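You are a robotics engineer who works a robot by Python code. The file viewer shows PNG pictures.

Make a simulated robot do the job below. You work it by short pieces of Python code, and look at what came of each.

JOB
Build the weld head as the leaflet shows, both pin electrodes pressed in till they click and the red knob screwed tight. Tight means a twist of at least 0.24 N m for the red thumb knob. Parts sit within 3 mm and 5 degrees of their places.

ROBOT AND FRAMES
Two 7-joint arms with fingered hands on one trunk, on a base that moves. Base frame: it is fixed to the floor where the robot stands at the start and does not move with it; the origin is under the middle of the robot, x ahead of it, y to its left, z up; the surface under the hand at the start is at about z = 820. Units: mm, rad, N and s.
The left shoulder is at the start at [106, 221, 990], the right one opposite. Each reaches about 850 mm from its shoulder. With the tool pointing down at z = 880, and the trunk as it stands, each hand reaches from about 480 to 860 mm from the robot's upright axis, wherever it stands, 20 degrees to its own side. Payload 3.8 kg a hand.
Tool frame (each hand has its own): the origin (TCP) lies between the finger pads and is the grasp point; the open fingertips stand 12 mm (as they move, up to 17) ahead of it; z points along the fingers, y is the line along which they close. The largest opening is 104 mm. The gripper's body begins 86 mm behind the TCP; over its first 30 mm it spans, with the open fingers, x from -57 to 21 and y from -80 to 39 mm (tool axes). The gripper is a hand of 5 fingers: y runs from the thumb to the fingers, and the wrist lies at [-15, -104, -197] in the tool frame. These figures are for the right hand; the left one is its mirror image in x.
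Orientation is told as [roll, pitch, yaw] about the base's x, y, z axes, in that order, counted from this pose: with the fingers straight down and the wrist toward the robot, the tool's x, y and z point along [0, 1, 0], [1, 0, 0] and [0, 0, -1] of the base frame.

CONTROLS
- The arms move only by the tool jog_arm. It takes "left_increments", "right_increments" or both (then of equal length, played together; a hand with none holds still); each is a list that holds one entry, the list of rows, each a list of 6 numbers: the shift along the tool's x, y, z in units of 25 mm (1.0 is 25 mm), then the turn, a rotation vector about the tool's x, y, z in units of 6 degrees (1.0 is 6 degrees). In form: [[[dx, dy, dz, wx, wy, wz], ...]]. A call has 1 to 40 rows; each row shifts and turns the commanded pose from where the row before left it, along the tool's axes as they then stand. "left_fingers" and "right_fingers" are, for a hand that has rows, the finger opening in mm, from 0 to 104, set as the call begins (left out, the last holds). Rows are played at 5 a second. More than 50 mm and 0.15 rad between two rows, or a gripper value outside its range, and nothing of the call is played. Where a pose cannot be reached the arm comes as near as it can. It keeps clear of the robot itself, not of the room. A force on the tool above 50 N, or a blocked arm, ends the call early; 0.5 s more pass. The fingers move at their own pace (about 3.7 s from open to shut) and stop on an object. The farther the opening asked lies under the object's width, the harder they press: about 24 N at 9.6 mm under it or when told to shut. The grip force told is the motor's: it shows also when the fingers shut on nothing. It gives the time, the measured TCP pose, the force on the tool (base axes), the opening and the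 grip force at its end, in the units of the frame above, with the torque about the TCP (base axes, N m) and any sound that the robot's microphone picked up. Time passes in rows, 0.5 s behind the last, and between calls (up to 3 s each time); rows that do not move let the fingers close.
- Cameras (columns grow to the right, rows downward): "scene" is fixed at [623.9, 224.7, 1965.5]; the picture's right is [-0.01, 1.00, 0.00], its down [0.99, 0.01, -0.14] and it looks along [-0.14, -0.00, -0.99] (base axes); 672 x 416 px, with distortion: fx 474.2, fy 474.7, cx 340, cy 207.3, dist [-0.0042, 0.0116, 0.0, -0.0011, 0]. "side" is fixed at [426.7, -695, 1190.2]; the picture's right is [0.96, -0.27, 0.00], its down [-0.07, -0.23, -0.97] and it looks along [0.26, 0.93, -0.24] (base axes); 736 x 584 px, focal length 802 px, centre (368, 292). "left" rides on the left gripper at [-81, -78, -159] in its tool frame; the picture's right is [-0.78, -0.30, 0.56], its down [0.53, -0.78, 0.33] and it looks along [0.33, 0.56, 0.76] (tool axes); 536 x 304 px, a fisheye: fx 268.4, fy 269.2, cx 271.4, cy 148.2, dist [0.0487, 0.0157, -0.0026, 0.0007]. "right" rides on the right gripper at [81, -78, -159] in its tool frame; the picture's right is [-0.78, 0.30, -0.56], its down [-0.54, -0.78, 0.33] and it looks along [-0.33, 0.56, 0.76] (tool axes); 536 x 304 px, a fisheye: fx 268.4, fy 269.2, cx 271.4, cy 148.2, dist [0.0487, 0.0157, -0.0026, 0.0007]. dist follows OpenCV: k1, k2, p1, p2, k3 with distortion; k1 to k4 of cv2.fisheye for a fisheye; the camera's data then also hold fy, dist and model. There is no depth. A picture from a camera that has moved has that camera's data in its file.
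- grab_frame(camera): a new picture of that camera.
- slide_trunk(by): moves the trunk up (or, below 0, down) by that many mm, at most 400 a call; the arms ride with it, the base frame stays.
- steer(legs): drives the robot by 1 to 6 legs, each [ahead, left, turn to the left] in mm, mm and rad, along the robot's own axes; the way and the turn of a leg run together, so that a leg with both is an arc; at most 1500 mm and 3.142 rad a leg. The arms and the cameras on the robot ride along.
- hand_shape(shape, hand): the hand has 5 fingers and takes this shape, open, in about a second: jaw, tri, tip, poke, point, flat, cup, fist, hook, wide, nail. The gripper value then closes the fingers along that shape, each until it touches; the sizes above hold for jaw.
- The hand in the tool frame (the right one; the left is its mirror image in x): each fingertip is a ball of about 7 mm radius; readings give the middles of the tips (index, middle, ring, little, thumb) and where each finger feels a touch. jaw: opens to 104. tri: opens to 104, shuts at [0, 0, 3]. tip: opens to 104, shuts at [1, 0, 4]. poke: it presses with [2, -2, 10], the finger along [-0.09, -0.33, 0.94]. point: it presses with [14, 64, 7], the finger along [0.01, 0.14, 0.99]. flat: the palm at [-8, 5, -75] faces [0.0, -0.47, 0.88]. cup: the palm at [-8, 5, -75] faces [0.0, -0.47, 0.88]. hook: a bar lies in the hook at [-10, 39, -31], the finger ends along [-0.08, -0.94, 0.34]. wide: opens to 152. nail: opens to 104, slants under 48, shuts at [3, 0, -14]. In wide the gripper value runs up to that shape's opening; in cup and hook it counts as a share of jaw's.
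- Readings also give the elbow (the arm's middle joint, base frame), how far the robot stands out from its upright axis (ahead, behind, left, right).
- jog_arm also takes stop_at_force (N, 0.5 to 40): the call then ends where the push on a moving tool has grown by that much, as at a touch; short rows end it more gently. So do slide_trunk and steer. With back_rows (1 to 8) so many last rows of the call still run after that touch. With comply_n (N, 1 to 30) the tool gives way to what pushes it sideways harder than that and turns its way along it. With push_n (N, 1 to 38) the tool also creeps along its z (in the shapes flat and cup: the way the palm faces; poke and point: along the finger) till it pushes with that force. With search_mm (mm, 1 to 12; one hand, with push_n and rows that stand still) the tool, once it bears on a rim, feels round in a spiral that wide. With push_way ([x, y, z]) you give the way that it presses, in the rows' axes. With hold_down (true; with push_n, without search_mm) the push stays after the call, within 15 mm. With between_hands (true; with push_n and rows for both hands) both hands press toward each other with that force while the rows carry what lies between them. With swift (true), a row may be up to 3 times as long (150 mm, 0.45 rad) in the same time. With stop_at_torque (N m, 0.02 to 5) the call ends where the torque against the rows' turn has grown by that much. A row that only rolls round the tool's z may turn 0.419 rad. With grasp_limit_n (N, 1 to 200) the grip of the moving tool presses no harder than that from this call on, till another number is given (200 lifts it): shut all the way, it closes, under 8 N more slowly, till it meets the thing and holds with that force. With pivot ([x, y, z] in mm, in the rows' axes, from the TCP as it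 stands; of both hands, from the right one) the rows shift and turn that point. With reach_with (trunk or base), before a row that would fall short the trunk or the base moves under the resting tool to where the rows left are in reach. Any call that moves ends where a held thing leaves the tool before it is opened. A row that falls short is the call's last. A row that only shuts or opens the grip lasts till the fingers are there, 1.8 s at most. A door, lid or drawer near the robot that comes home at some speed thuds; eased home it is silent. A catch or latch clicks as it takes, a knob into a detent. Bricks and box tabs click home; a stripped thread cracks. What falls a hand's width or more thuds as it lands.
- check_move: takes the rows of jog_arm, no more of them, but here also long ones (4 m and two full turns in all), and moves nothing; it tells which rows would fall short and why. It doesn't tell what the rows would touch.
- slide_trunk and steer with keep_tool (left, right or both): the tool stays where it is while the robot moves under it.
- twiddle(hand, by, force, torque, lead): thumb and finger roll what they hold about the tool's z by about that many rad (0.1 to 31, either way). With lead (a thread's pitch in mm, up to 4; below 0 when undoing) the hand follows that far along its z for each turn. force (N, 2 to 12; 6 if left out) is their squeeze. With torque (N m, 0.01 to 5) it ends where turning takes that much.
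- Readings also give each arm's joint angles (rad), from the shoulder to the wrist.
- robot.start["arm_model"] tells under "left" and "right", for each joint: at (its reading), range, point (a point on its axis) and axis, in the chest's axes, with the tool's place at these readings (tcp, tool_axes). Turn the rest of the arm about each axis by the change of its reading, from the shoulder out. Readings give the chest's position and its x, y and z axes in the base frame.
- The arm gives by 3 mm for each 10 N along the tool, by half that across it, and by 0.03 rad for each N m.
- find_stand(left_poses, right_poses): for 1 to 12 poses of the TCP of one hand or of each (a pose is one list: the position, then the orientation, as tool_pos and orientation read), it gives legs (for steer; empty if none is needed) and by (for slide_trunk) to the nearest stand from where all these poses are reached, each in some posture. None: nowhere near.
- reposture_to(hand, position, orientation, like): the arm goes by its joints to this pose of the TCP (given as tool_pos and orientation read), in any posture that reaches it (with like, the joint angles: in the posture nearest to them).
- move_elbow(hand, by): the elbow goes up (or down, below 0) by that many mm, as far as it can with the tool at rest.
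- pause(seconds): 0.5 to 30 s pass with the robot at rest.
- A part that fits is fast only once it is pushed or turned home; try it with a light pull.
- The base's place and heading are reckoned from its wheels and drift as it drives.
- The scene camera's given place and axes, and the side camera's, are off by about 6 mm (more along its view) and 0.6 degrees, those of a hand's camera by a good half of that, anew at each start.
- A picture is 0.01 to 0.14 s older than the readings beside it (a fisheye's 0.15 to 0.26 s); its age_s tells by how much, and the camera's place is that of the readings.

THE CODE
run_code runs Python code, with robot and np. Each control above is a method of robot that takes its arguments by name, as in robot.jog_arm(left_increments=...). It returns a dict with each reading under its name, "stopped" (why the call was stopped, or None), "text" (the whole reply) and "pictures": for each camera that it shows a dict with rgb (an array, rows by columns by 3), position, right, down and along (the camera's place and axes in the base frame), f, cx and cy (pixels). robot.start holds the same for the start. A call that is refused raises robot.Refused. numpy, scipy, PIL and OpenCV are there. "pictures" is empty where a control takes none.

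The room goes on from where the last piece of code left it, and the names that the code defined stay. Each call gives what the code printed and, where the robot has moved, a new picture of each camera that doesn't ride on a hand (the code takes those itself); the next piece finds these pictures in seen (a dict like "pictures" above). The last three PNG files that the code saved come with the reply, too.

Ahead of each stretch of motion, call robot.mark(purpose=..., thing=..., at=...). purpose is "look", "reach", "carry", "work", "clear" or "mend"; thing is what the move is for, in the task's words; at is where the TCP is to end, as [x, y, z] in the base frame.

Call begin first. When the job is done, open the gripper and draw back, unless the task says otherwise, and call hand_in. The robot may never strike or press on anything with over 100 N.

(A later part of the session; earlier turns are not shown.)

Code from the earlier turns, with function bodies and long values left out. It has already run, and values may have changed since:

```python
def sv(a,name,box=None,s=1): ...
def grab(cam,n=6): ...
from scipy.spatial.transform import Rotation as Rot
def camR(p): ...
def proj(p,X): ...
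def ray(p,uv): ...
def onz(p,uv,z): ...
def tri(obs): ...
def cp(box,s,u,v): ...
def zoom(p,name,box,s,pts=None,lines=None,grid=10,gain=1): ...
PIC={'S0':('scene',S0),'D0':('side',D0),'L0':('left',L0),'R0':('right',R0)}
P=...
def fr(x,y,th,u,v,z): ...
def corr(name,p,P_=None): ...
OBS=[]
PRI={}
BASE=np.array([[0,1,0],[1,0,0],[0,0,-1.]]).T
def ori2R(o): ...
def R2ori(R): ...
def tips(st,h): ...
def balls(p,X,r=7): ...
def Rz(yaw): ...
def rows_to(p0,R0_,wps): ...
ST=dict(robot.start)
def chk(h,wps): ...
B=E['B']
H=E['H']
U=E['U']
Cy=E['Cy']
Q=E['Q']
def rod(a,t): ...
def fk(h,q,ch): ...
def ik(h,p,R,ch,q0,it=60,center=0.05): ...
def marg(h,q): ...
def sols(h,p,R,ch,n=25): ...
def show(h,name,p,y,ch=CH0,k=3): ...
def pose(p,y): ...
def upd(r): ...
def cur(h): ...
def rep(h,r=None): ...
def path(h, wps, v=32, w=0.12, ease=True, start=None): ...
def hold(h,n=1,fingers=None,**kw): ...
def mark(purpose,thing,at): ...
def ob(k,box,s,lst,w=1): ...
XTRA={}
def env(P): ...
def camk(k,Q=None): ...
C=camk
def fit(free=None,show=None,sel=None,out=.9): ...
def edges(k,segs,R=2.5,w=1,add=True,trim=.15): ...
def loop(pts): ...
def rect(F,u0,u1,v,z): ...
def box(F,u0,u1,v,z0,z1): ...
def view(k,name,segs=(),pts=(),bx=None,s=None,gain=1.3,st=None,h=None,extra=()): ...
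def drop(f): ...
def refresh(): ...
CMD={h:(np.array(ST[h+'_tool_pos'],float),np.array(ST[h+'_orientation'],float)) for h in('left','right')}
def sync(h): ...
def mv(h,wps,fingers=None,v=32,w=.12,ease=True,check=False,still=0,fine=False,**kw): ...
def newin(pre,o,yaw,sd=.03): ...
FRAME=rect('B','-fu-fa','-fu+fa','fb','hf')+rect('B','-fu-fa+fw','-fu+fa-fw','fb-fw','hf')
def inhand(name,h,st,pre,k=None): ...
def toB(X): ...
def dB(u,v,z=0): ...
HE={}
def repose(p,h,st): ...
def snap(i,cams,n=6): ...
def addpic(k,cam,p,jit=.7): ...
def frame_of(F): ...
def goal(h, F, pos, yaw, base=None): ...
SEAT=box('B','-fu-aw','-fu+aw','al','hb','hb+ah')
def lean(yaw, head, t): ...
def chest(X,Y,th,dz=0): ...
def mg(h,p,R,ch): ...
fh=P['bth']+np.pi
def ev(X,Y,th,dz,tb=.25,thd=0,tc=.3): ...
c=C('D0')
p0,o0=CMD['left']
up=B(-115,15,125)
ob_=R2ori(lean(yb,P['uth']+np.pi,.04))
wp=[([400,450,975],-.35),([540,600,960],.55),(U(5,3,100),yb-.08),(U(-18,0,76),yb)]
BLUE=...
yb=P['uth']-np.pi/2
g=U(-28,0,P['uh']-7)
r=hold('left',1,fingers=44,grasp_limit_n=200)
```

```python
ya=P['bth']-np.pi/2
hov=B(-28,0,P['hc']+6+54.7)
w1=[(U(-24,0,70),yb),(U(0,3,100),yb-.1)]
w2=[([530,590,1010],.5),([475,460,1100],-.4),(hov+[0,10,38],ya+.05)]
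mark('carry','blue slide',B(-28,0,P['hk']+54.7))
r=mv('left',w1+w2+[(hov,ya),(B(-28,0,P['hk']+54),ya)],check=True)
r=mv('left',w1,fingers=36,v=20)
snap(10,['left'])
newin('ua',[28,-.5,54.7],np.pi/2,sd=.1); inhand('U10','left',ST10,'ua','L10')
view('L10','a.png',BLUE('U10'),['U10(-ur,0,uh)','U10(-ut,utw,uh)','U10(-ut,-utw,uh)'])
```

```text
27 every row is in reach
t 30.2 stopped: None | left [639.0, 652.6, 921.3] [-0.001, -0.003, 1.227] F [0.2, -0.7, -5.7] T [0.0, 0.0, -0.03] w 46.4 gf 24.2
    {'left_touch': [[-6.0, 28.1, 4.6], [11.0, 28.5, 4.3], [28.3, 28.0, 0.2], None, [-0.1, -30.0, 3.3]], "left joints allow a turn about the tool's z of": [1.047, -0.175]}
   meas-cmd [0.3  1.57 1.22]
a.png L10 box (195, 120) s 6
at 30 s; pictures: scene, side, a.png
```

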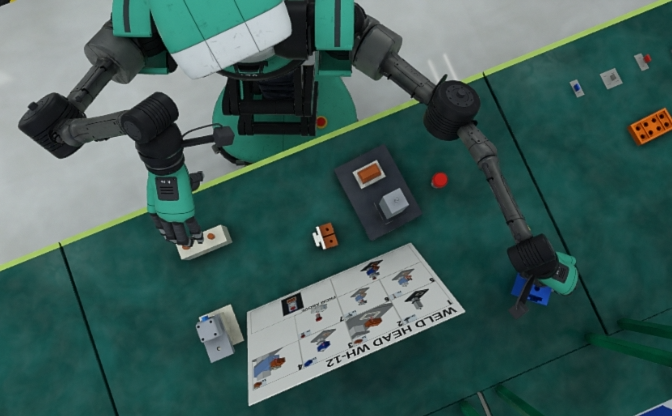

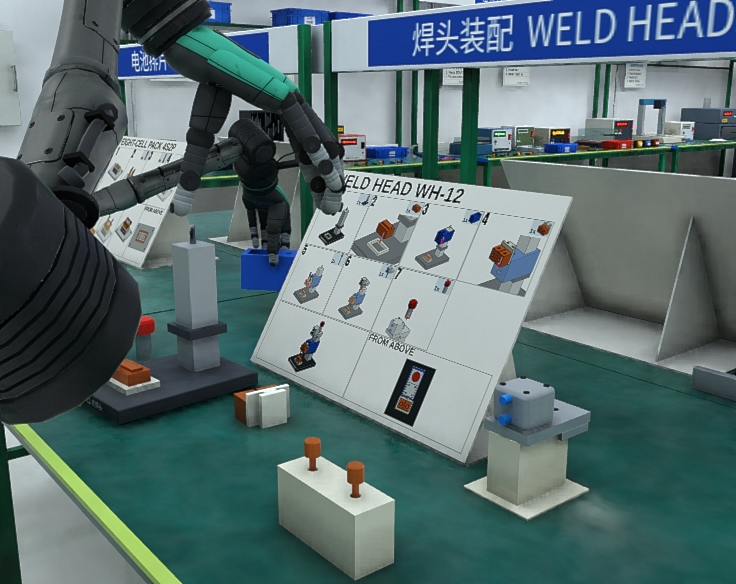

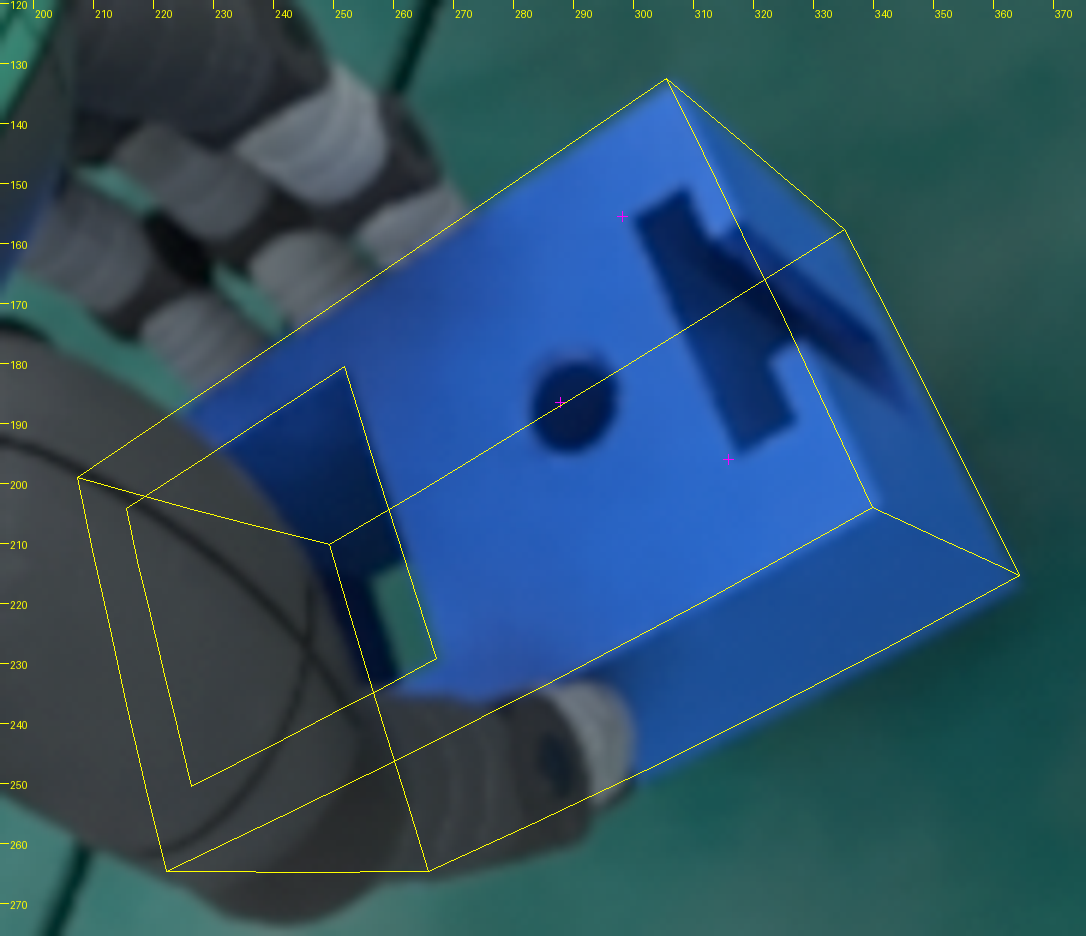

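```python
hov=B(-27.3,-.5,P['hc']+6+55)
w2=[([530,590,1010],.5),([475,460,1100],-.4),(hov+[0,10,38],ya+.05)]
r=mv('left',w2+[(hov,ya)],v=30,w=.12,still=1)
snap(11,['left','side','scene'])
inhand('U11','left',ST11,'ua','L11')
COL=box('B','-cw','cw','cw','hk','hc')
view('L11','a.png',BLUE('U11')+COL+FRAME,['U11(-ur,0,uh)','U11(-ut,utw,uh)','U11(-ut,-utw,uh)','B(0,0,hs)'])
view('D11','b.png',BLUE('U11')+COL,['B(0,0,hs)'])
view('S11','c.png',BLUE('U11')+COL,['B(0,0,hs)'])
```

```text
t 35.3 stopped: None | left [460.2, 319.2, 1066.5] [0.0, 0.002, -1.073] F [0.4, -1.0, -5.2] T [-0.01, 0.0, 0.0] w 46.8 gf 23.7
    {'left_touch': [[-5.2, 28.2, 4.4], [10.7, 27.8, 3.6], [27.3, 28.8, 0.4], None, [-0.4, -30.0, 2.8]], "left joints allow a turn about the tool's z of": [0.698, -1.745]}
   meas-cmd [2.27 0.39 1.79]
a.png L11 box (195, 120) s 4
b.png D11 box (113, 175) s 6
c.png S11 box (354, 143) s 12
at 35 s; pictures: scene, side, a.png, b.png, c.png
```

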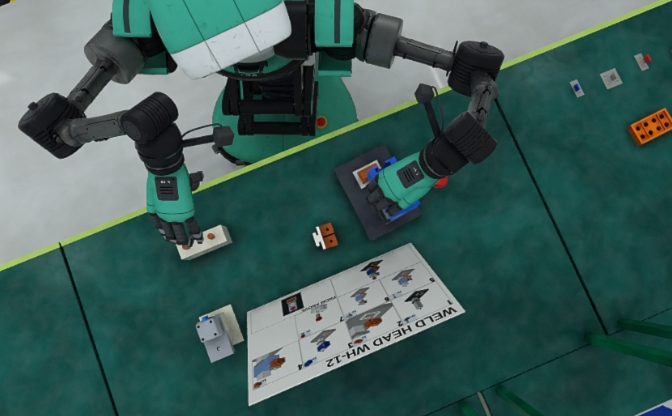

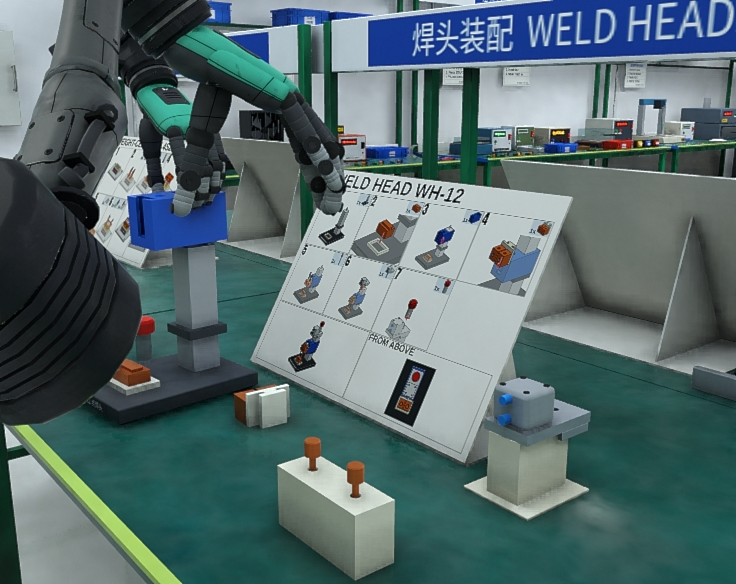

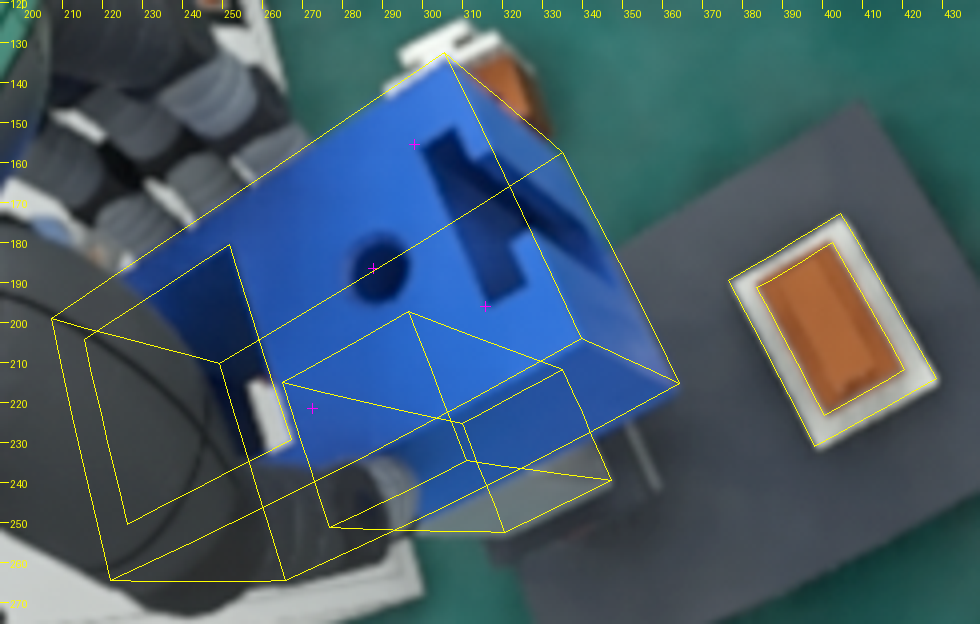

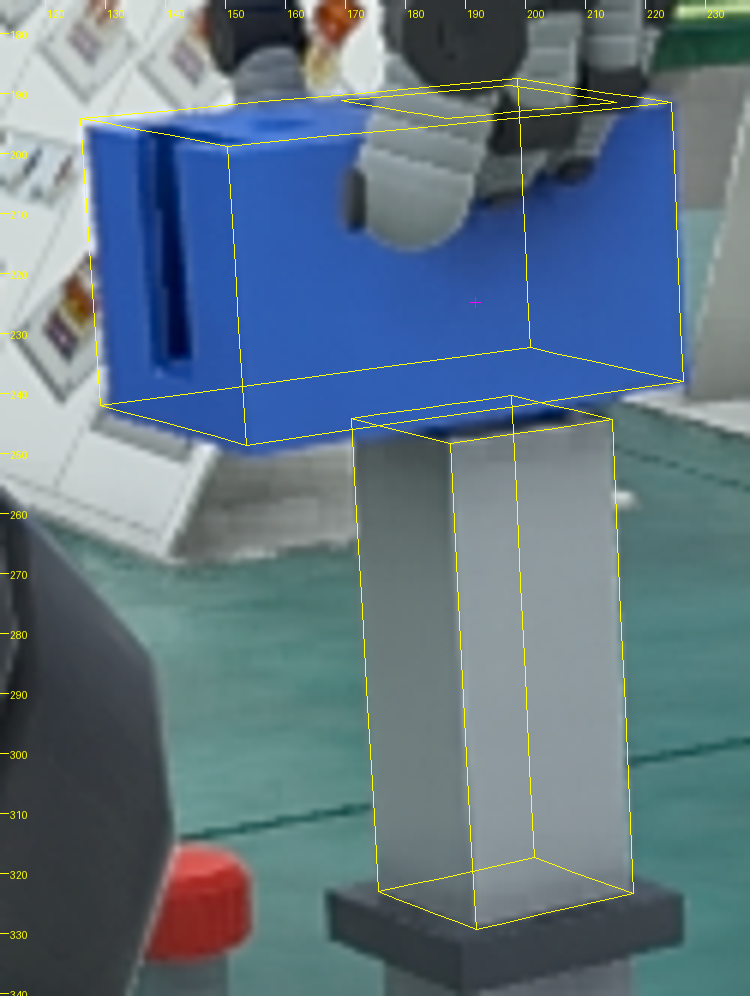

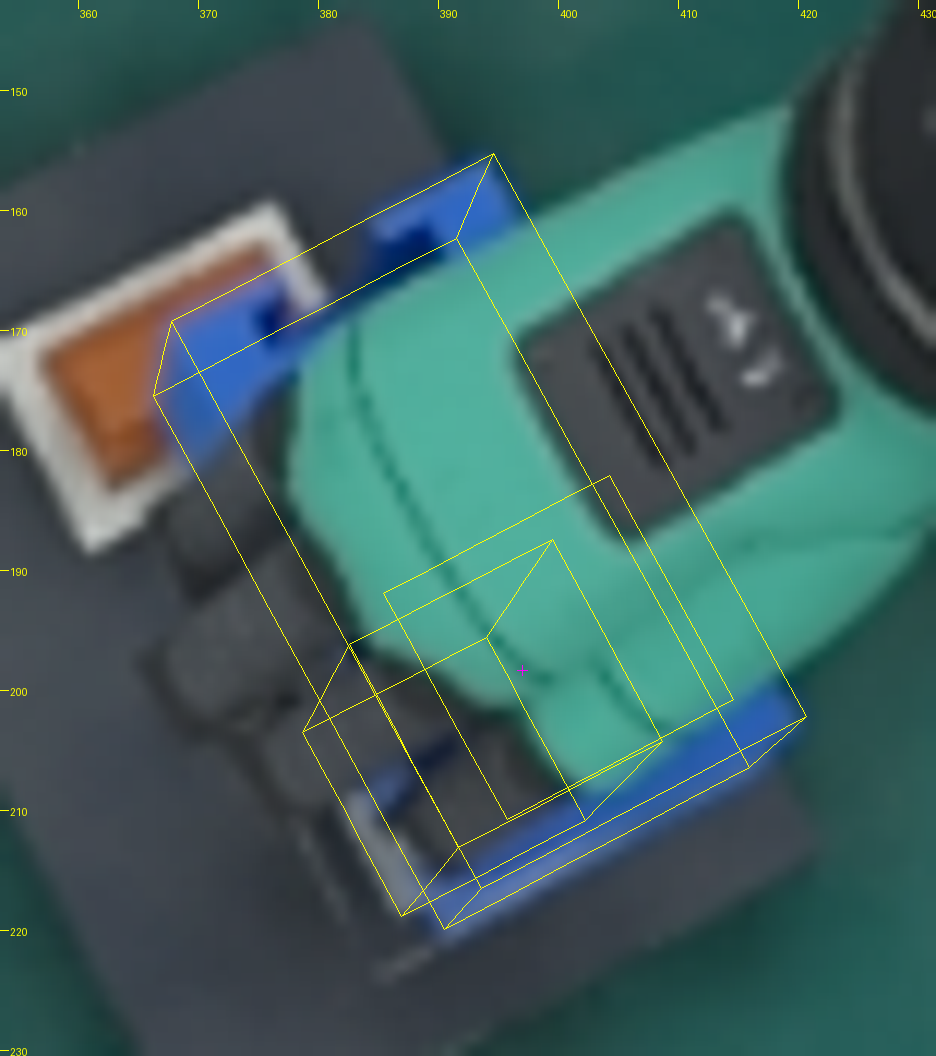

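```python
def jit(k,Q):
    j=np.array([Q.get(f'{k}_{i}',0.) for i in range(6)]); return j[:3],Rot.from_rotvec(j[3:]*1e-3).as_matrix()
def camk(k,Q=None):
    Q=Q or P; cam,p=PIC[k]; c=corr(cam,p,Q)
    if k+'_0' in Q:
        j,Rj=jit(k,Q); R=(HE[cam][1].T@camR(p)).T; tcp=p['position']-R@HE[cam][0]
        c['position']=tcp+j+Rj@(c['position']-tcp); c['right'],c['down'],c['along']=camR(c)@Rj.T
    return c
C=camk
def addpic(k,cam,p,jit=.8):
    PIC[k]=(cam,p)
    if cam in('left','right'):
        for i in range(6): P.setdefault(f'{k}_{i}',0.); PRI[f'{k}_{i}']=(0,jit if i<3 else 2.5)
for k in list(PIC): addpic(k,*PIC[k])
def inhand(name,h,st,pre,k):
    p=np.array(st[h+'_tool_pos']);R=ori2R(st[h+'_orientation'])
    def mk(P):
        j,Rj=jit(k,P)
        o=np.array([P[pre+'x'],P[pre+'y'],P[pre+'z']]); M=Rot.from_rotvec([P[pre+'ath'],P[pre+'bth'],0]).as_matrix()@BASE.T@Rot.from_rotvec([0,0,P[pre+'cth']]).as_matrix()
        o=p+j+Rj@R@o; M=Rj@R@M
        return lambda u,v,z:o+M@np.array([u,v,z])
    XTRA[name]=mk
inhand('A3','left',ST3,'ia','L3');inhand('A4','left',ST4,'ib','L4');inhand('A5','left',ST5,'ic','L5');inhand('U11','left',ST11,'ua','L11'); del XTRA['U10']
def sub(segs,a,b): return [(x.replace(a+'(',b+'('),y.replace(a+'(',b+'(')) for x,y in segs]
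UL=[('U(-uf,-uw,uh)','U(-45,-uw,uh)'),('U(-40,-uw,uh)','U(5,-uw,uh)'),('U(-uf,uw,uh)','U(-38,uw,uh)'),('U(-uf,uw,0)','U(-10,uw,0)'),('U(-us,-us,uh)','U(-us,5,uh)'),('U(-ut,-utw,uh)','U(-ut,utw,uh)'),('U(-ut,utw,uh)','U(-ut2,utw,uh)'),('U(-ut,-utw,uh)','U(-ut2,-utw,uh)'),('U(-ut2,utw,uh)','U(-ut2,unw,uh)'),('U(-ut2,-utw,uh)','U(-ut2,-unw,uh)'),('U(-uf,uw,uh)','U(-uf,unw,uh)'),('U(-uf,-uw,0)','U(-uf,0,0)'),('U(us,-us,0)','U(us,0,0)')]
edges('L11',sub(UL,'U','U11'),R=3)
edges('L11',FRAME[:4]+[('B(-cw,cw,hk)','B(cw,cw,hk)'),('B(cw,cw,hk)','B(cw,cw,130)'),('B(-cw,cw,hk)','B(-cw,cw,110)')],R=2)
UD=[('U(-uf,uw,0)','U(-uf,uw,uh)'),('U(ub,-uw,0)','U(ub,-uw,uh)'),('U(-uf,-uw,0)','U(-uf,-uw,uh)'),('U(-uf,uw,0)','U(-uf,-uw,0)'),('U(-uf,-uw,0)','U(-35,-uw,0)'),('U(12,-uw,0)','U(ub,-uw,0)'),('U(-uf,-uw,uh)','U(-48,-uw,uh)')]
edges('D11',sub(UD,'U','U11')+[('B(-cw,cw,hk)','B(-cw,cw,hc)'),('B(-cw,-cw,hk)','B(-cw,-cw,hc)'),('B(cw,-cw,hk)','B(cw,-cw,hc)')],R=2.2)
edges('S11',sub([('U(-uf,-uw,uh)','U(-uf,-unw,uh)'),('U(-uf,uw,uh)','U(-uf,unw,uh)'),('U(-uf,uw,uh)','U(-65,uw,uh)'),('U(ub,-uw,uh)','U(ub,uw,uh)')],'U','U11'),R=1.5)
edges('S0',rect('B','-cw','cw','cw','hc'),R=1.2); edges('L0',rect('B','-cw','cw','cw','hc'),R=1.2)
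def used():
    ks=set(o[0] for o in OBS); return [k for k in P if not(k[0] in 'LR' and '_' in k and k.split('_')[0] not in ks)]
fit(free=used(),show=['u','z','left','b','cw','hc','L11'],out=1.2); refresh()
def report(F):
    o,Ro=frame_of(F); Rb=Rot.from_rotvec([0,0,P['bth']]).as_matrix(); print('in B:',toB(o),'rot (mrad about u,v,z):',Rot.from_matrix(Rb.T@Ro).as_rotvec()*1000)
U11=env(P)['U11']; report(U11)
```

```text
L11 -1.8 -0.8 | -0.5 -0.6 | -1.0 -0.8 | -1.9 -1.1 | -0.1 0.0 | -0.6 -0.5 | 0.7 | 1.6 | 0.2 | -0.2 | 0.3 0.4 | 0.7 0.5 | 1.3 1.1 |
L11 -1.0 -0.9 | -0.3 -0.3 | 1.3 1.4 | 0.2 0.2 | -1.5 -1.5 | -1.2 -1.3 | -0.5 |
D11 1.1 0.9 | 0.6 0.4 | 0.5 0.4 | 1.3 1.3 | 1.7 1.8 | 0.7 | 1.2 1.1 | -0.2 0.5 | -0.3 -0.3 | -0.2 -0.2 |
S11 0.0 | -0.1 | 0.8 | 1.4! 1.4! |
S0 0.3 0.3 | -0.1 -0.1 | -0.1 -0.1 | 0.3 0.4 |
L0 0.5 0.6 | 0.5 0.6 | 0.3 0.4 | 0.2 0.3 |
rms 0.25 {'L11': 0.14, 'D3': 0.3, 'D4': 0.36, 'D5': 0.18, 'L1': 0.25, 'S0': 0.22, 'D0': 0.34, 'L3': 0.28, 'L7': 0.23, 'L4': 0.27, 'L8': 0.24, 'S11': 0.09, 'R0': 0.27, 'D11': 0.16, 'L5': 0.25, 'L0': 0.21}
zt=819.9±1.0, bx=481.6±0.5, by=332.3±0.5, bth=0.493±0.002, cw=19.8±0.1, hc=183.9±0.5, hcf=11.9±0.3, hcw=27.4±0.2, hch=30.4±0.4, left0=2.5±0.7, left1=-1.5±0.8, left2=-4.3±1.0, left3=-3.6±2.0, left4=-1.2±1.8, left5=0.7±2.0, ux=639.0±0.7, uy=654.0±0.7, uth=2.894±0.003, ub=28.0±0.4, uf=75.1±0.3, uw=29.3±0.1, uh=59.9±0.3, us=20.5±0.1, ur=46.8±0.3, ut=62.9±0.3, utw=16.5±0.1, ut2=70.7±0.3, unw=8.3±0.2, uax=29.1±0.6, uay=-1.2±0.6, uaz=54.8±1.1, uaath=0.009±0.004, uabth=0.019±0.003, uacth=1.567±0.004, L11_0=0.5±0.5, L11_1=-0.6±0.5, L11_2=-0.5±0.6, L11_3=-0.4±2.0, L11_4=-0.8±1.9, L11_5=-0.8±2.1
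out D0 B(-pf,-pw,hb) [-0.39 -1.23]
in B: [  4.32  -0.83 191.3 ] rot (mrad about u,v,z): [ 10.64 -19.1    0.22]
at 35 s; pictures: none, as the robot has not moved
```

```python
g,o=goal('left',U11,B(0,0,P['hc']+3),P['bth']); print(g,o)
r=mv('left',[(g,o)],v=3,w=.03,still=1)
def local(i,pre,extra=(),cams='LDS',show=True):
    ks=[c+str(i) for c in cams]; hk=[k for k in ks if k[0] in 'LR']
    fr_=[pre+a for a in('x','y','z','ath','bth','cth')] if pre else []
    fit(free=fr_+[f'{k}_{j}' for k in hk for j in range(6)]+list(extra),sel=lambda o:o[0] in ks,show=None if show else ['none'])
def clone(pre,new,sd=1,sr=.03):
    for a in('x','y','z','ath','bth','cth'): P[new+a]=P[pre+a]; PRI[new+a]=(P[pre+a],sr if a.endswith('th') else sd)
def measU(i,pre0,pre):
    snap(i,['left','side','scene']); F=f'U{i}'; clone(pre0,pre); inhand(F,'left',ST,pre,f'L{i}')
    for it in range(2):
        drop(lambda o:o[0][1:]==str(i))
        edges(f'L{i}',sub(UL,'U',F)+FRAME[:4]+[('B(-cw,cw,hk)','B(cw,cw,hk)'),('B(cw,cw,hk)','B(cw,cw,120)')],R=2.5)
        edges(f'D{i}',sub(UD,'U',F),R=2.2)
        edges(f'S{i}',sub([('U(-uf,-uw,uh)','U(-uf,-unw,uh)'),('U(-uf,uw,uh)','U(-uf,unw,uh)'),('U(-uf,uw,uh)','U(-65,uw,uh)')],'U',F),R=1.2)
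        local(i,pre,show=it==1)
    F=env(P)[F]; report(F); return F
U12=measU(12,'ua','ub')
```

```text
[ 454.38  318.52 1060.9 ] [-0.02 -0.01 -1.08]
t 36.4 stopped: None | left [455.1, 318.5, 1062.0] [-0.015, -0.007, -1.073] F [0.2, 0.2, -6.7] T [0.0, -0.01, -0.01] w 46.8 gf 24.2
    {'left_touch': [[-5.8, 28.3, 3.8], [11.2, 28.1, 3.9], [27.1, 27.8, 1.2], None, [-0.2, -30.1, 2.3]], "left joints allow a turn about the tool's z of": [0.698, -1.745]}
   meas-cmd [ 0.72 -0.02  1.1 ]
L12 -0.3 0.0 | 0.1 -0.1 | -0.2 -0.2 | -0.2 0.2 | 0.0 0.0 | 0.0 0.0 | -0.2 | 0.2 | 0.1 | 0.2 | -0.1 0.1 | 0.0 -0.1 | 0.6 -2.4! | -1.0 -0.9 | -0.9 -0.9 | 1.0 1.2 | 0.7 0.7 | -1.0 -1.0 | -0.4 -0.1 |
D12 1.6 1.5 | 1.2 1.3 | 1.2 1.1 | -0.5 -0.5 | -0.2 -0.2 | 0.1 | -0.6 -0.6 |
S12 -0.7 | -0.7 | 0.4 |
rms 0.17 {'D12': 0.15, 'L12': 0.12, 'S12': 0.47}

out S12 (U12(-uf,-uw,uh))*0.5000+(U12(-uf,-unw,uh))*0.5000 [1.13 0.  ]
L12 -0.2 0.0 | 0.0 -0.3 | 0.0 0.0 | -0.2 0.0 | 0.0 0.0 | 0.0 0.0 | -0.4 | 0.1 | 0.2 | 0.2 | 0.0 0.1 | 0.0 2.4! | 0.5 -2.5! | 0.0 0.1 | -0.1 -0.1 | 0.0 0.2 | -0.1 0.0 | 0.0 0.0 | 0.1 0.3 |
D12 0.4 0.3 | 0.0 0.1 | 0.0 0.0 | 0.1 0.2 | 0.0 0.0 | 0.6 | -0.3 -0.3 |
S12 -1.1! | -0.2 | 0.0 |
rms 0.13 {'D12': 0.17, 'L12': 0.11, 'S12': 0.05}
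ubx=29.3±0.2, uby=-1.1±0.3, ubz=54.8±0.3, ubath=0.008±0.004, ubbth=0.021±0.003, ubcth=1.565±0.003, L12_0=1.4±0.2, L12_1=-0.1±0.3, L12_2=0.4±0.4, L12_3=-1.9±1.8, L12_4=-0.4±1.4, L12_5=-0.0±1.9
in B: [ -0.2    0.29 187.24] rot (mrad about u,v,z): [-0.85 -5.33 -1.08]
at 36 s; pictures: scene, side
```

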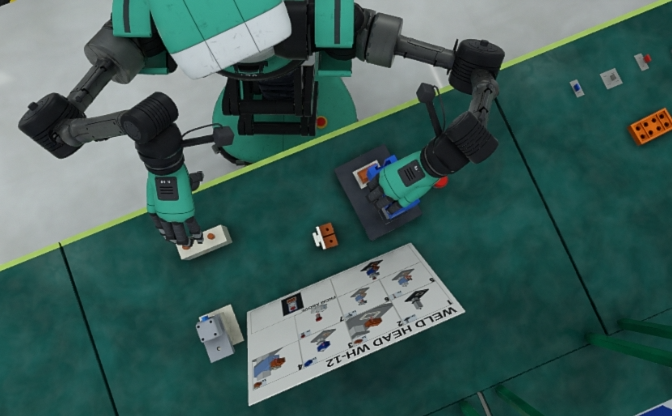

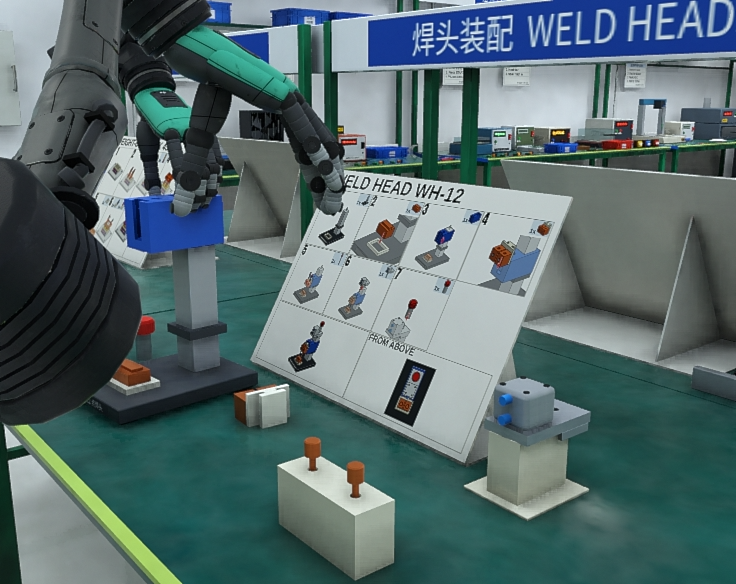

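```python
p0,o0=CMD['left']; p0=p0+dB(.1,-.1,0)
r=mv('left',[(p0-[0,0,12],o0)],v=2,stop_at_force=4)
if not r['stopped']:
    r=mv('left',[(p0-[0,0,110],o0)],v=5,stop_at_force=8)
snap(13,['left','side','scene'])
XTRA['US']=lambda P:(lambda u,v,z:fr(P['bx'],P['by'],P['bth'],u,v,P['zt']+P['hk']+z))
view('D13','b.png',BLUE('US')+COL,['B(0,0,hs)'])
sv(L13['rgb'],'a.png',s=2)
```

```text
t 38.6 stopped: None | left [455.5, 318.3, 1050.9] [-0.016, -0.004, -1.071] F [0.3, 0.1, -5.9] T [-0.01, -0.02, 0.03] w 46.4 gf 24.2
    {'left_touch': [[-6.0, 28.5, 4.0], [11.3, 28.0, 4.5], [27.9, 27.8, -0.2], None, [0.1, -29.7, 2.6]], "left joints allow a turn about the tool's z of": [0.698, -1.571]}
   meas-cmd [ 0.98 -0.18  2.  ]
t 43.4 stopped: None | left [455.3, 319.2, 954.1] [-0.01, -0.01, -1.074] F [4.6, -0.6, 1.1] T [0.02, -0.02, -0.08] w 46.4 gf 24.1
    {'left_touch': [[-6.1, 27.9, 4.3], [10.0, 28.5, 3.7], [27.5, 28.4, -0.5], None, [-0.1, -29.8, 3.3]], "left joints allow a turn about the tool's z of": [1.047, -1.745]}
   meas-cmd [0.78 0.72 3.2 ]
b.png D13 box (117, 212) s 7
at 43 s; pictures: scene, side, b.png, a.png
```

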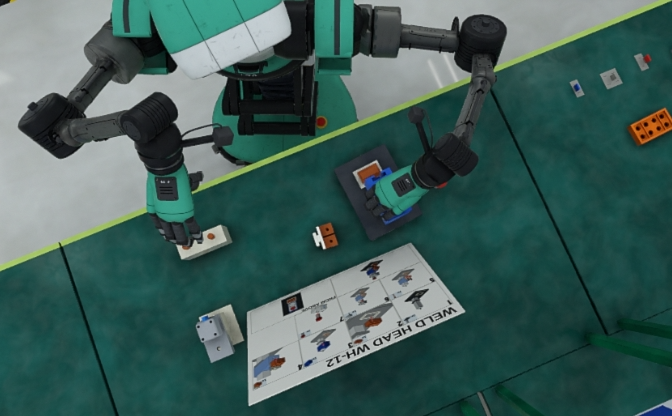

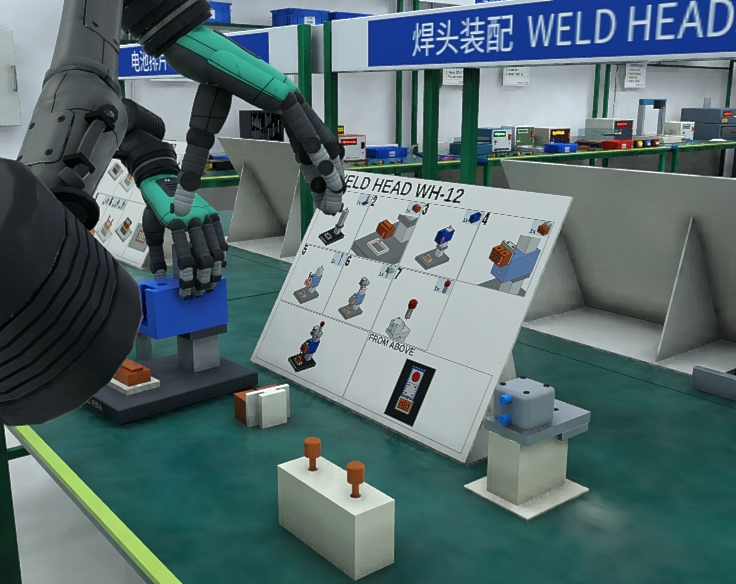

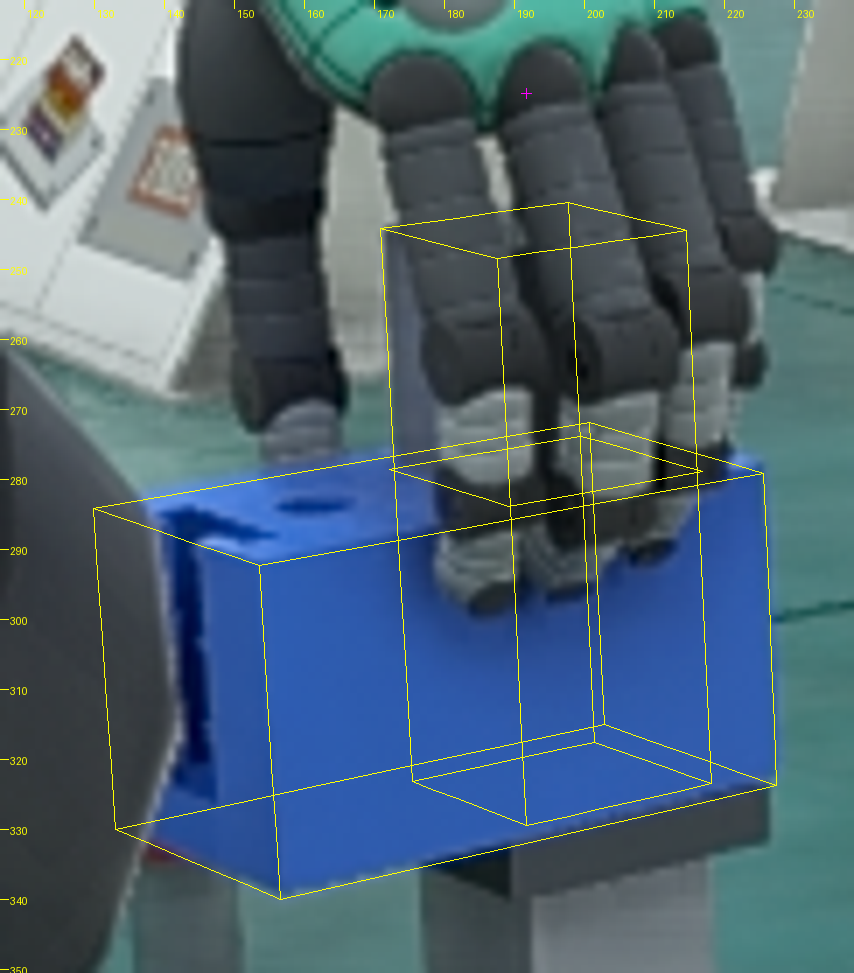

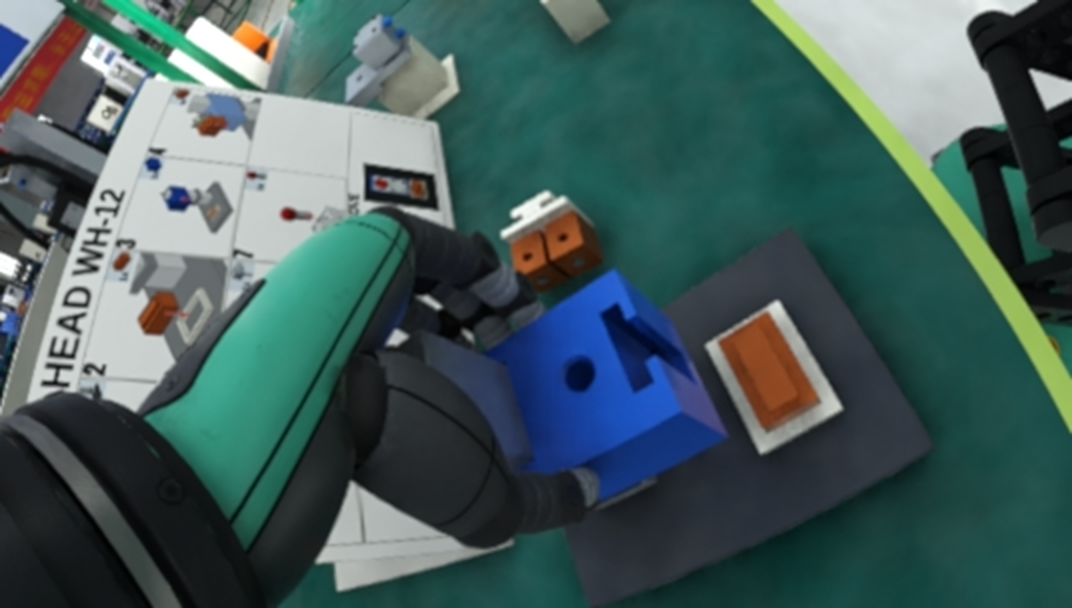

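```python
p0,o0=CMD['left']; up=p0+dB(-25,0,110)
mark('clear','blue slide',up)
r=hold('left',1,fingers=80)
r=mv('left',[(p0+dB(-3,0,35),o0),(up,ya)],v=28)
mark('reach','electrode holder',H(0,0,22))
r=upd(robot.slide_trunk(by=100)); print(r['text'])
r=upd(robot.steer(legs=[[0,0,.45]])); print(r['text'])
sync('left');sync('right')
snap(14,['left','right','side','scene'])
sv(L14['rgb'],'a.png',s=2);sv(R14['rgb'],'b.png',s=2)
```

```text
t 46.2 stopped: None | left [455.1, 319.5, 954.3] [-0.014, -0.008, -1.071] F [0.1, -0.1, 0.5] T [-0.02, -0.01, -0.02] w 82.8 gf 0.0
    {'left_mean force': [0.7, -0.03, -0.44], 'right_mean force': [0.11, 0.14, -0.13], "left joints allow a turn about the tool's z of": [1.047, -1.745]}
t 47.8 stopped: None | left [432.9, 307.3, 1063.0] [-0.002, 0.0, -1.071] F [0.2, -0.3, -0.2] T [0.0, -0.05, -0.01] w 82.8 gf 0.1
    {"left joints allow a turn about the tool's z of": [0.698, -1.396]}
   meas-cmd [0.4  0.66 2.1 ]
time_s: 49.6
left_tool_pos: [433.6, 306.4, 1159.8]
left_orientation: [0.003, 0.004, -1.073]
left_wrist_force: [0.3, 0.6, 0.9]
left_wrist_torque: [-0.02, 0.0, 0.01]
left_grip_width: 82.8
left_gripper_force: 0.0
left_shape: jaw
left_fingertips: [[-6.1, 47.7, 3.4], [10.8, 46.5, 3.9], [27.7, 48.1, -0.1], [41.6, 48.5, -14.6], [-0.5, -48.3, 2.7]]
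left_joint angles: [1.484, 1.087, -0.398, 1.695, 1.874, -1.922, -0.347]
left_elbow: [208.0, 474.8, 1094.7]
right_tool_pos: [513.4, -39.5, 1200.7]
right_orientation: [-0.004, 0.009, 0.001]
right_wrist_force: [0.0, -0.1, 0.5]
right_wrist_torque: [-0.02, -0.04, -0.02]
right_grip_width: 103.5
right_gripper_force: 0.1
right_shape: jaw
right_fingertips: [[5.9, 57.8, 2.8], [-11.0, 59.0, 4.1], [-29.0, 58.9, 0.1], [-43.2, 57.2, -18.1], [0.5, -58.3, 1.6]]
right_joint angles: [2.173, 0.436, -1.211, 1.564, -1.782, 1.829, -2.08]
right_elbow: [310.7, -318.9, 1230.4]
trunk travel left (down, up): [-191.0, 266.0]
robot x, y, heading: [0.6, -3.3, 0.002]
stands out: [590.0, 316.0, 548.0, 394.0]
chest position: [24.6, -0.4, 1116.1]
chest axes: [[0.9827, 0.0, -0.1851], [0.0, 1.0, -0.0002], [0.1851, 0.0002, 0.9827]]
time_s: 51.5
left_tool_pos: [258.9, 463.4, 1162.3]
left_orientation: [0.003, 0.002, -0.629]
left_wrist_force: [0.5, -0.1, 0.7]
left_wrist_torque: [0.04, -0.02, 0.02]
left_grip_width: 82.8
left_gripper_force: 0.1
left_shape: jaw
left_fingertips: [[-6.1, 47.7, 3.4], [10.8, 46.5, 3.9], [27.7, 48.1, -0.1], [41.6, 48.5, -14.6], [-0.5, -48.3, 2.7]]
left_joint angles: [1.489, 1.086, -0.398, 1.693, 1.874, -1.923, -0.347]
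left_elbow: [-13.1, 518.1, 1095.9]
right_tool_pos: [481.1, 183.1, 1204.3]
right_orientation: [-0.004, 0.004, 0.444]
right_wrist_force: [-0.4, 0.5, -0.6]
right_wrist_torque: [-0.01, 0.03, -0.01]
right_grip_width: 103.5
right_gripper_force: 0.0
right_shape: jaw
right_fingertips: [[5.9, 57.8, 2.8], [-11.0, 59.0, 4.1], [-29.0, 58.9, 0.1], [-43.2, 57.2, -18.1], [0.5, -58.3, 1.6]]
right_joint angles: [2.176, 0.435, -1.21, 1.562, -1.782, 1.831, -2.08]
right_elbow: [415.6, -152.3, 1232.0]
trunk travel left (down, up): [-191.0, 266.0]
robot x, y, heading: [0.6, 0.6, 0.448]
stands out: [589.0, 365.0, 547.0, 394.0]
chest position: [21.5, 9.4, 1115.7]
chest axes: [[0.8871, 0.4229, -0.1849], [-0.4303, 0.9027, 0.0003], [0.167, 0.0793, 0.9828]]
at 51 s; pictures: scene, side, a.png, b.png
```

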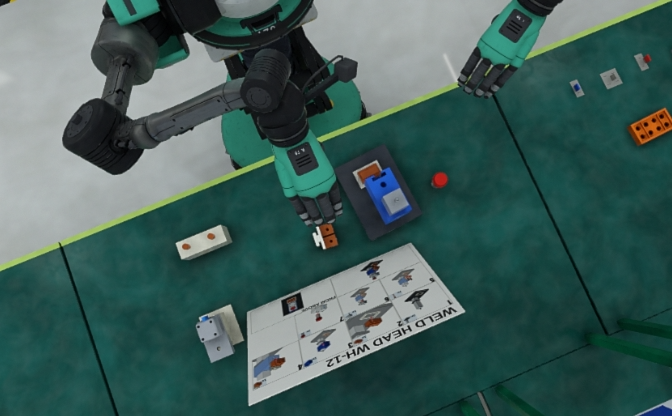

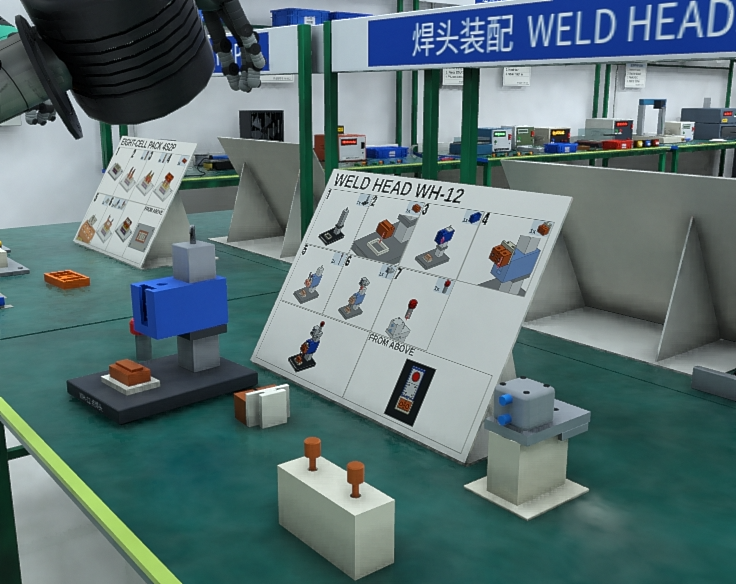

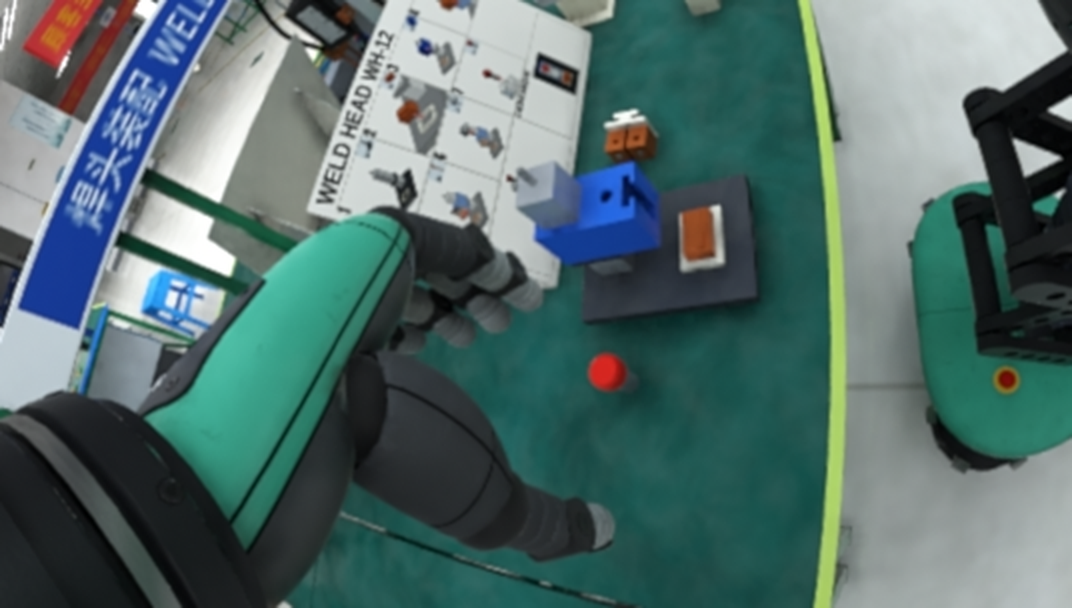

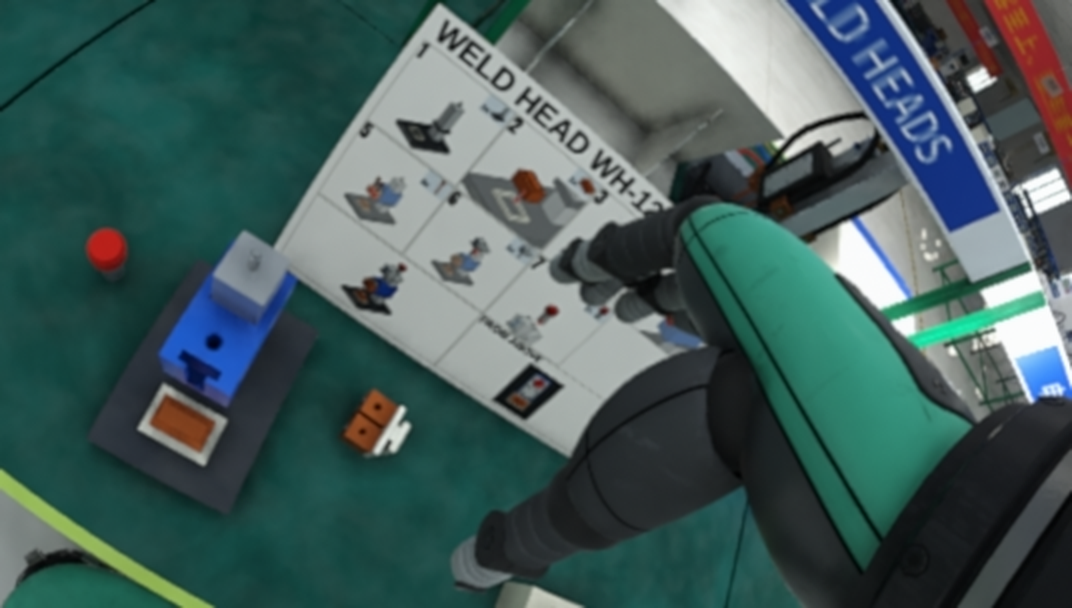

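```python
CH=(np.array(ST['chest position']),np.array(ST['chest axes']).T)
yh=P['hth']+np.pi/2; yp=P['bth']+np.pi/2; yc=P['cth']+np.pi/2
for n,p,y in [('holdup',H(0,0,230),yh),('hold',H(0,0,22),yh),('holdP',B(-98,0,110),yp),('holdPup',B(-98,0,180),yp),('pin',Q(0,-30,80),.8),('pinP',B(-98,0,230),yp),('cyl',Cy(-48,0,95),yc),('cyl',Cy(-48,0,95),lean(yc,fh,.4)),('cylup',Cy(-48,0,175),lean(yc,fh,.4)),('cylP',B(-48,0,280),lean(yp,fh,.4))]: show('right',n,p,y,CH,4)
r=chk('right',[(H(0,0,100),yh),(H(0,0,22),yh),(H(0,0,180),yh+.5),(B(-98,0,180),yp),(B(-98,0,110),yp)])
view('R14','a.png',BLUE('US')+rect('B','-cw','cw','cw','hc')+FRAME,['H(0,hp,hch)','H(0,-hp,hch)','np.array([kx,ky,zt+kh])'])
view('L14','b.png',BLUE('US')+rect('B','-cw','cw','cw','hc')+FRAME,['H(0,hp,hch)','H(0,-hp,hch)','np.array([kx,ky,zt+kh])'])
```

```text
right holdup [ 542.  192. 1050.] 0.34791226756081617
     [ 2.19  0.55 -1.7   1.7  -1.8   1.42 -1.88] m 0.59 elb [ 425. -184. 1216.]
     [ 2.07  0.55 -1.55  1.7   1.25 -1.51  1.24] m 0.49 elb [ 434. -181. 1189.]
     [ 1.53  0.37 -0.89  1.7   0.75 -1.9   0.99] m 0.11 elb [ 439. -131. 1064.]
right hold [542. 192. 842.] 0.34791226756081617
     [ 1.8   0.56 -1.81  1.77  0.9  -1.23  1.49] m 0.74 elb [ 445. -178. 1112.]
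     [ 1.69  0.58 -1.69  1.77 -2.31  1.3  -1.7 ] m 0.56 elb [ 444. -183. 1087.]
     [ 0.88  0.28 -0.72  1.77  0.19 -1.66  0.82] m 0.35 elb [ 358. -142.  902.]
     [ 0.61 -0.2  -0.31  1.77  2.83  1.63 -2.81] m 0.03 elb [251. -51. 861.]
right holdP [395. 286. 930.] 2.064025041650704
     [ 1.4   0.29 -1.08  1.55  1.51 -1.36 -0.49] m 0.65 elb [ 425. -109. 1022.]
     [ 1.98  0.37 -1.8   1.55 -0.99  0.88  2.51] m 0.49 elb [ 436. -125. 1166.]
right holdPup [ 395.  286. 1000.] 2.064025041650704
     [ 1.74  0.35 -1.3   1.51  1.83 -1.25 -0.47] m 0.75 elb [ 440. -117. 1113.]
     [ 2.21  0.34 -1.89  1.51 -0.74  0.92  2.45] m 0.55 elb [ 417. -125. 1224.]
     [ 1.68  0.33 -1.22  1.51 -1.39  1.31  2.69] m 0.31 elb [ 438. -112. 1096.]
right pin [ 575. -128.  900.] 0.8
     [ 1.8   1.69 -1.64  2.09  1.51 -0.9   0.06] m 0.42 elb [ 274. -440. 1106.]
     [ 1.11  1.71 -1.    2.09  1.57 -0.82  0.07] m 0.42 elb [ 275. -439. 1131.]
     [ 0.3   2.   -0.38  2.09  1.84 -0.51  0.  ] m 0.42 elb [ 281. -411. 1222.]
     [-0.06  1.2   0.41  2.09  1.31 -1.22  0.01] m 0.42 elb [ 273. -422. 1009.]
right pinP [ 395.  286. 1050.] 2.064025041650704
     [ 1.92  0.34 -1.39  1.45  2.   -1.25 -0.48] m 0.74 elb [ 435. -116. 1161.]
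     [ 1.9   0.33 -1.35  1.45 -1.18  1.27  2.67] m 0.34 elb [ 436. -114. 1154.]
right cyl [754. -63. 915.] 1.976959344513712
right cyl [754. -63. 915.] 
     [ 1.54  0.89 -1.15  0.85 -1.12  1.36  1.34] m 0.64 elb [ 425. -277. 1076.]
     [ 1.28  0.72 -0.44  0.85  1.48 -1.58 -1.76] m 0.43 elb [ 425. -246. 1028.]
     [1.98 0.08 2.07 0.85 1.78 1.63 0.6 ] m 0.38 elb [ 431.  -96. 1157.]
     [ 1.96  0.07  2.03  0.85 -1.32 -1.65 -2.54] m 0.36 elb [ 431.  -94. 1153.]
right cylup [754. -63. 995.] 
     [ 1.72  0.87 -1.2   0.81  2.02 -1.48 -1.72] m 0.53 elb [ 429. -270. 1111.]
     [ 1.62  0.84 -0.97  0.81 -1.29  1.54  1.44] m 0.47 elb [ 431. -263. 1097.]
     [2.16 0.13 2.18 0.81 1.57 1.65 0.7 ] m 0.36 elb [ 422. -112. 1205.]
     [-0.89  2.36  0.7   0.81 -0.21  1.27  1.16] m 0.20 elb [ 420. -258. 1194.]
right cylP [ 439.  310. 1100.] 
     [ 1.83  0.31 -1.14  1.51  1.56 -1.28 -0.53] m 0.71 elb [ 436. -108. 1143.]
     [ 2.9  -0.03 -2.56  1.51 -2.78 -0.67 -1.49] m 0.01 elb [ 271.  -89. 1363.]
right right hand would fall short: row 4, 5 (row 4: joint 7 at its end (1 is at the shoulder); short by 87.0 mm and 0.611 rad; another posture of the arm reaches the last pose; with reach_with the robot looks for a place from which the rows are in reach)
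right fingertips at the last pose, as now bent (base frame): [[361.0, 336.0, 927.0], [376.0, 345.0, 926.0], [391.0, 353.0, 930.0], [405.0, 358.0, 949.0], [422.0, 236.0, 927.0]]
a.png R14 box (37, 101) s 6
b.png L14 box (244, 57) s 7
at 51 s; pictures: scene, side, a.png, b.png
```

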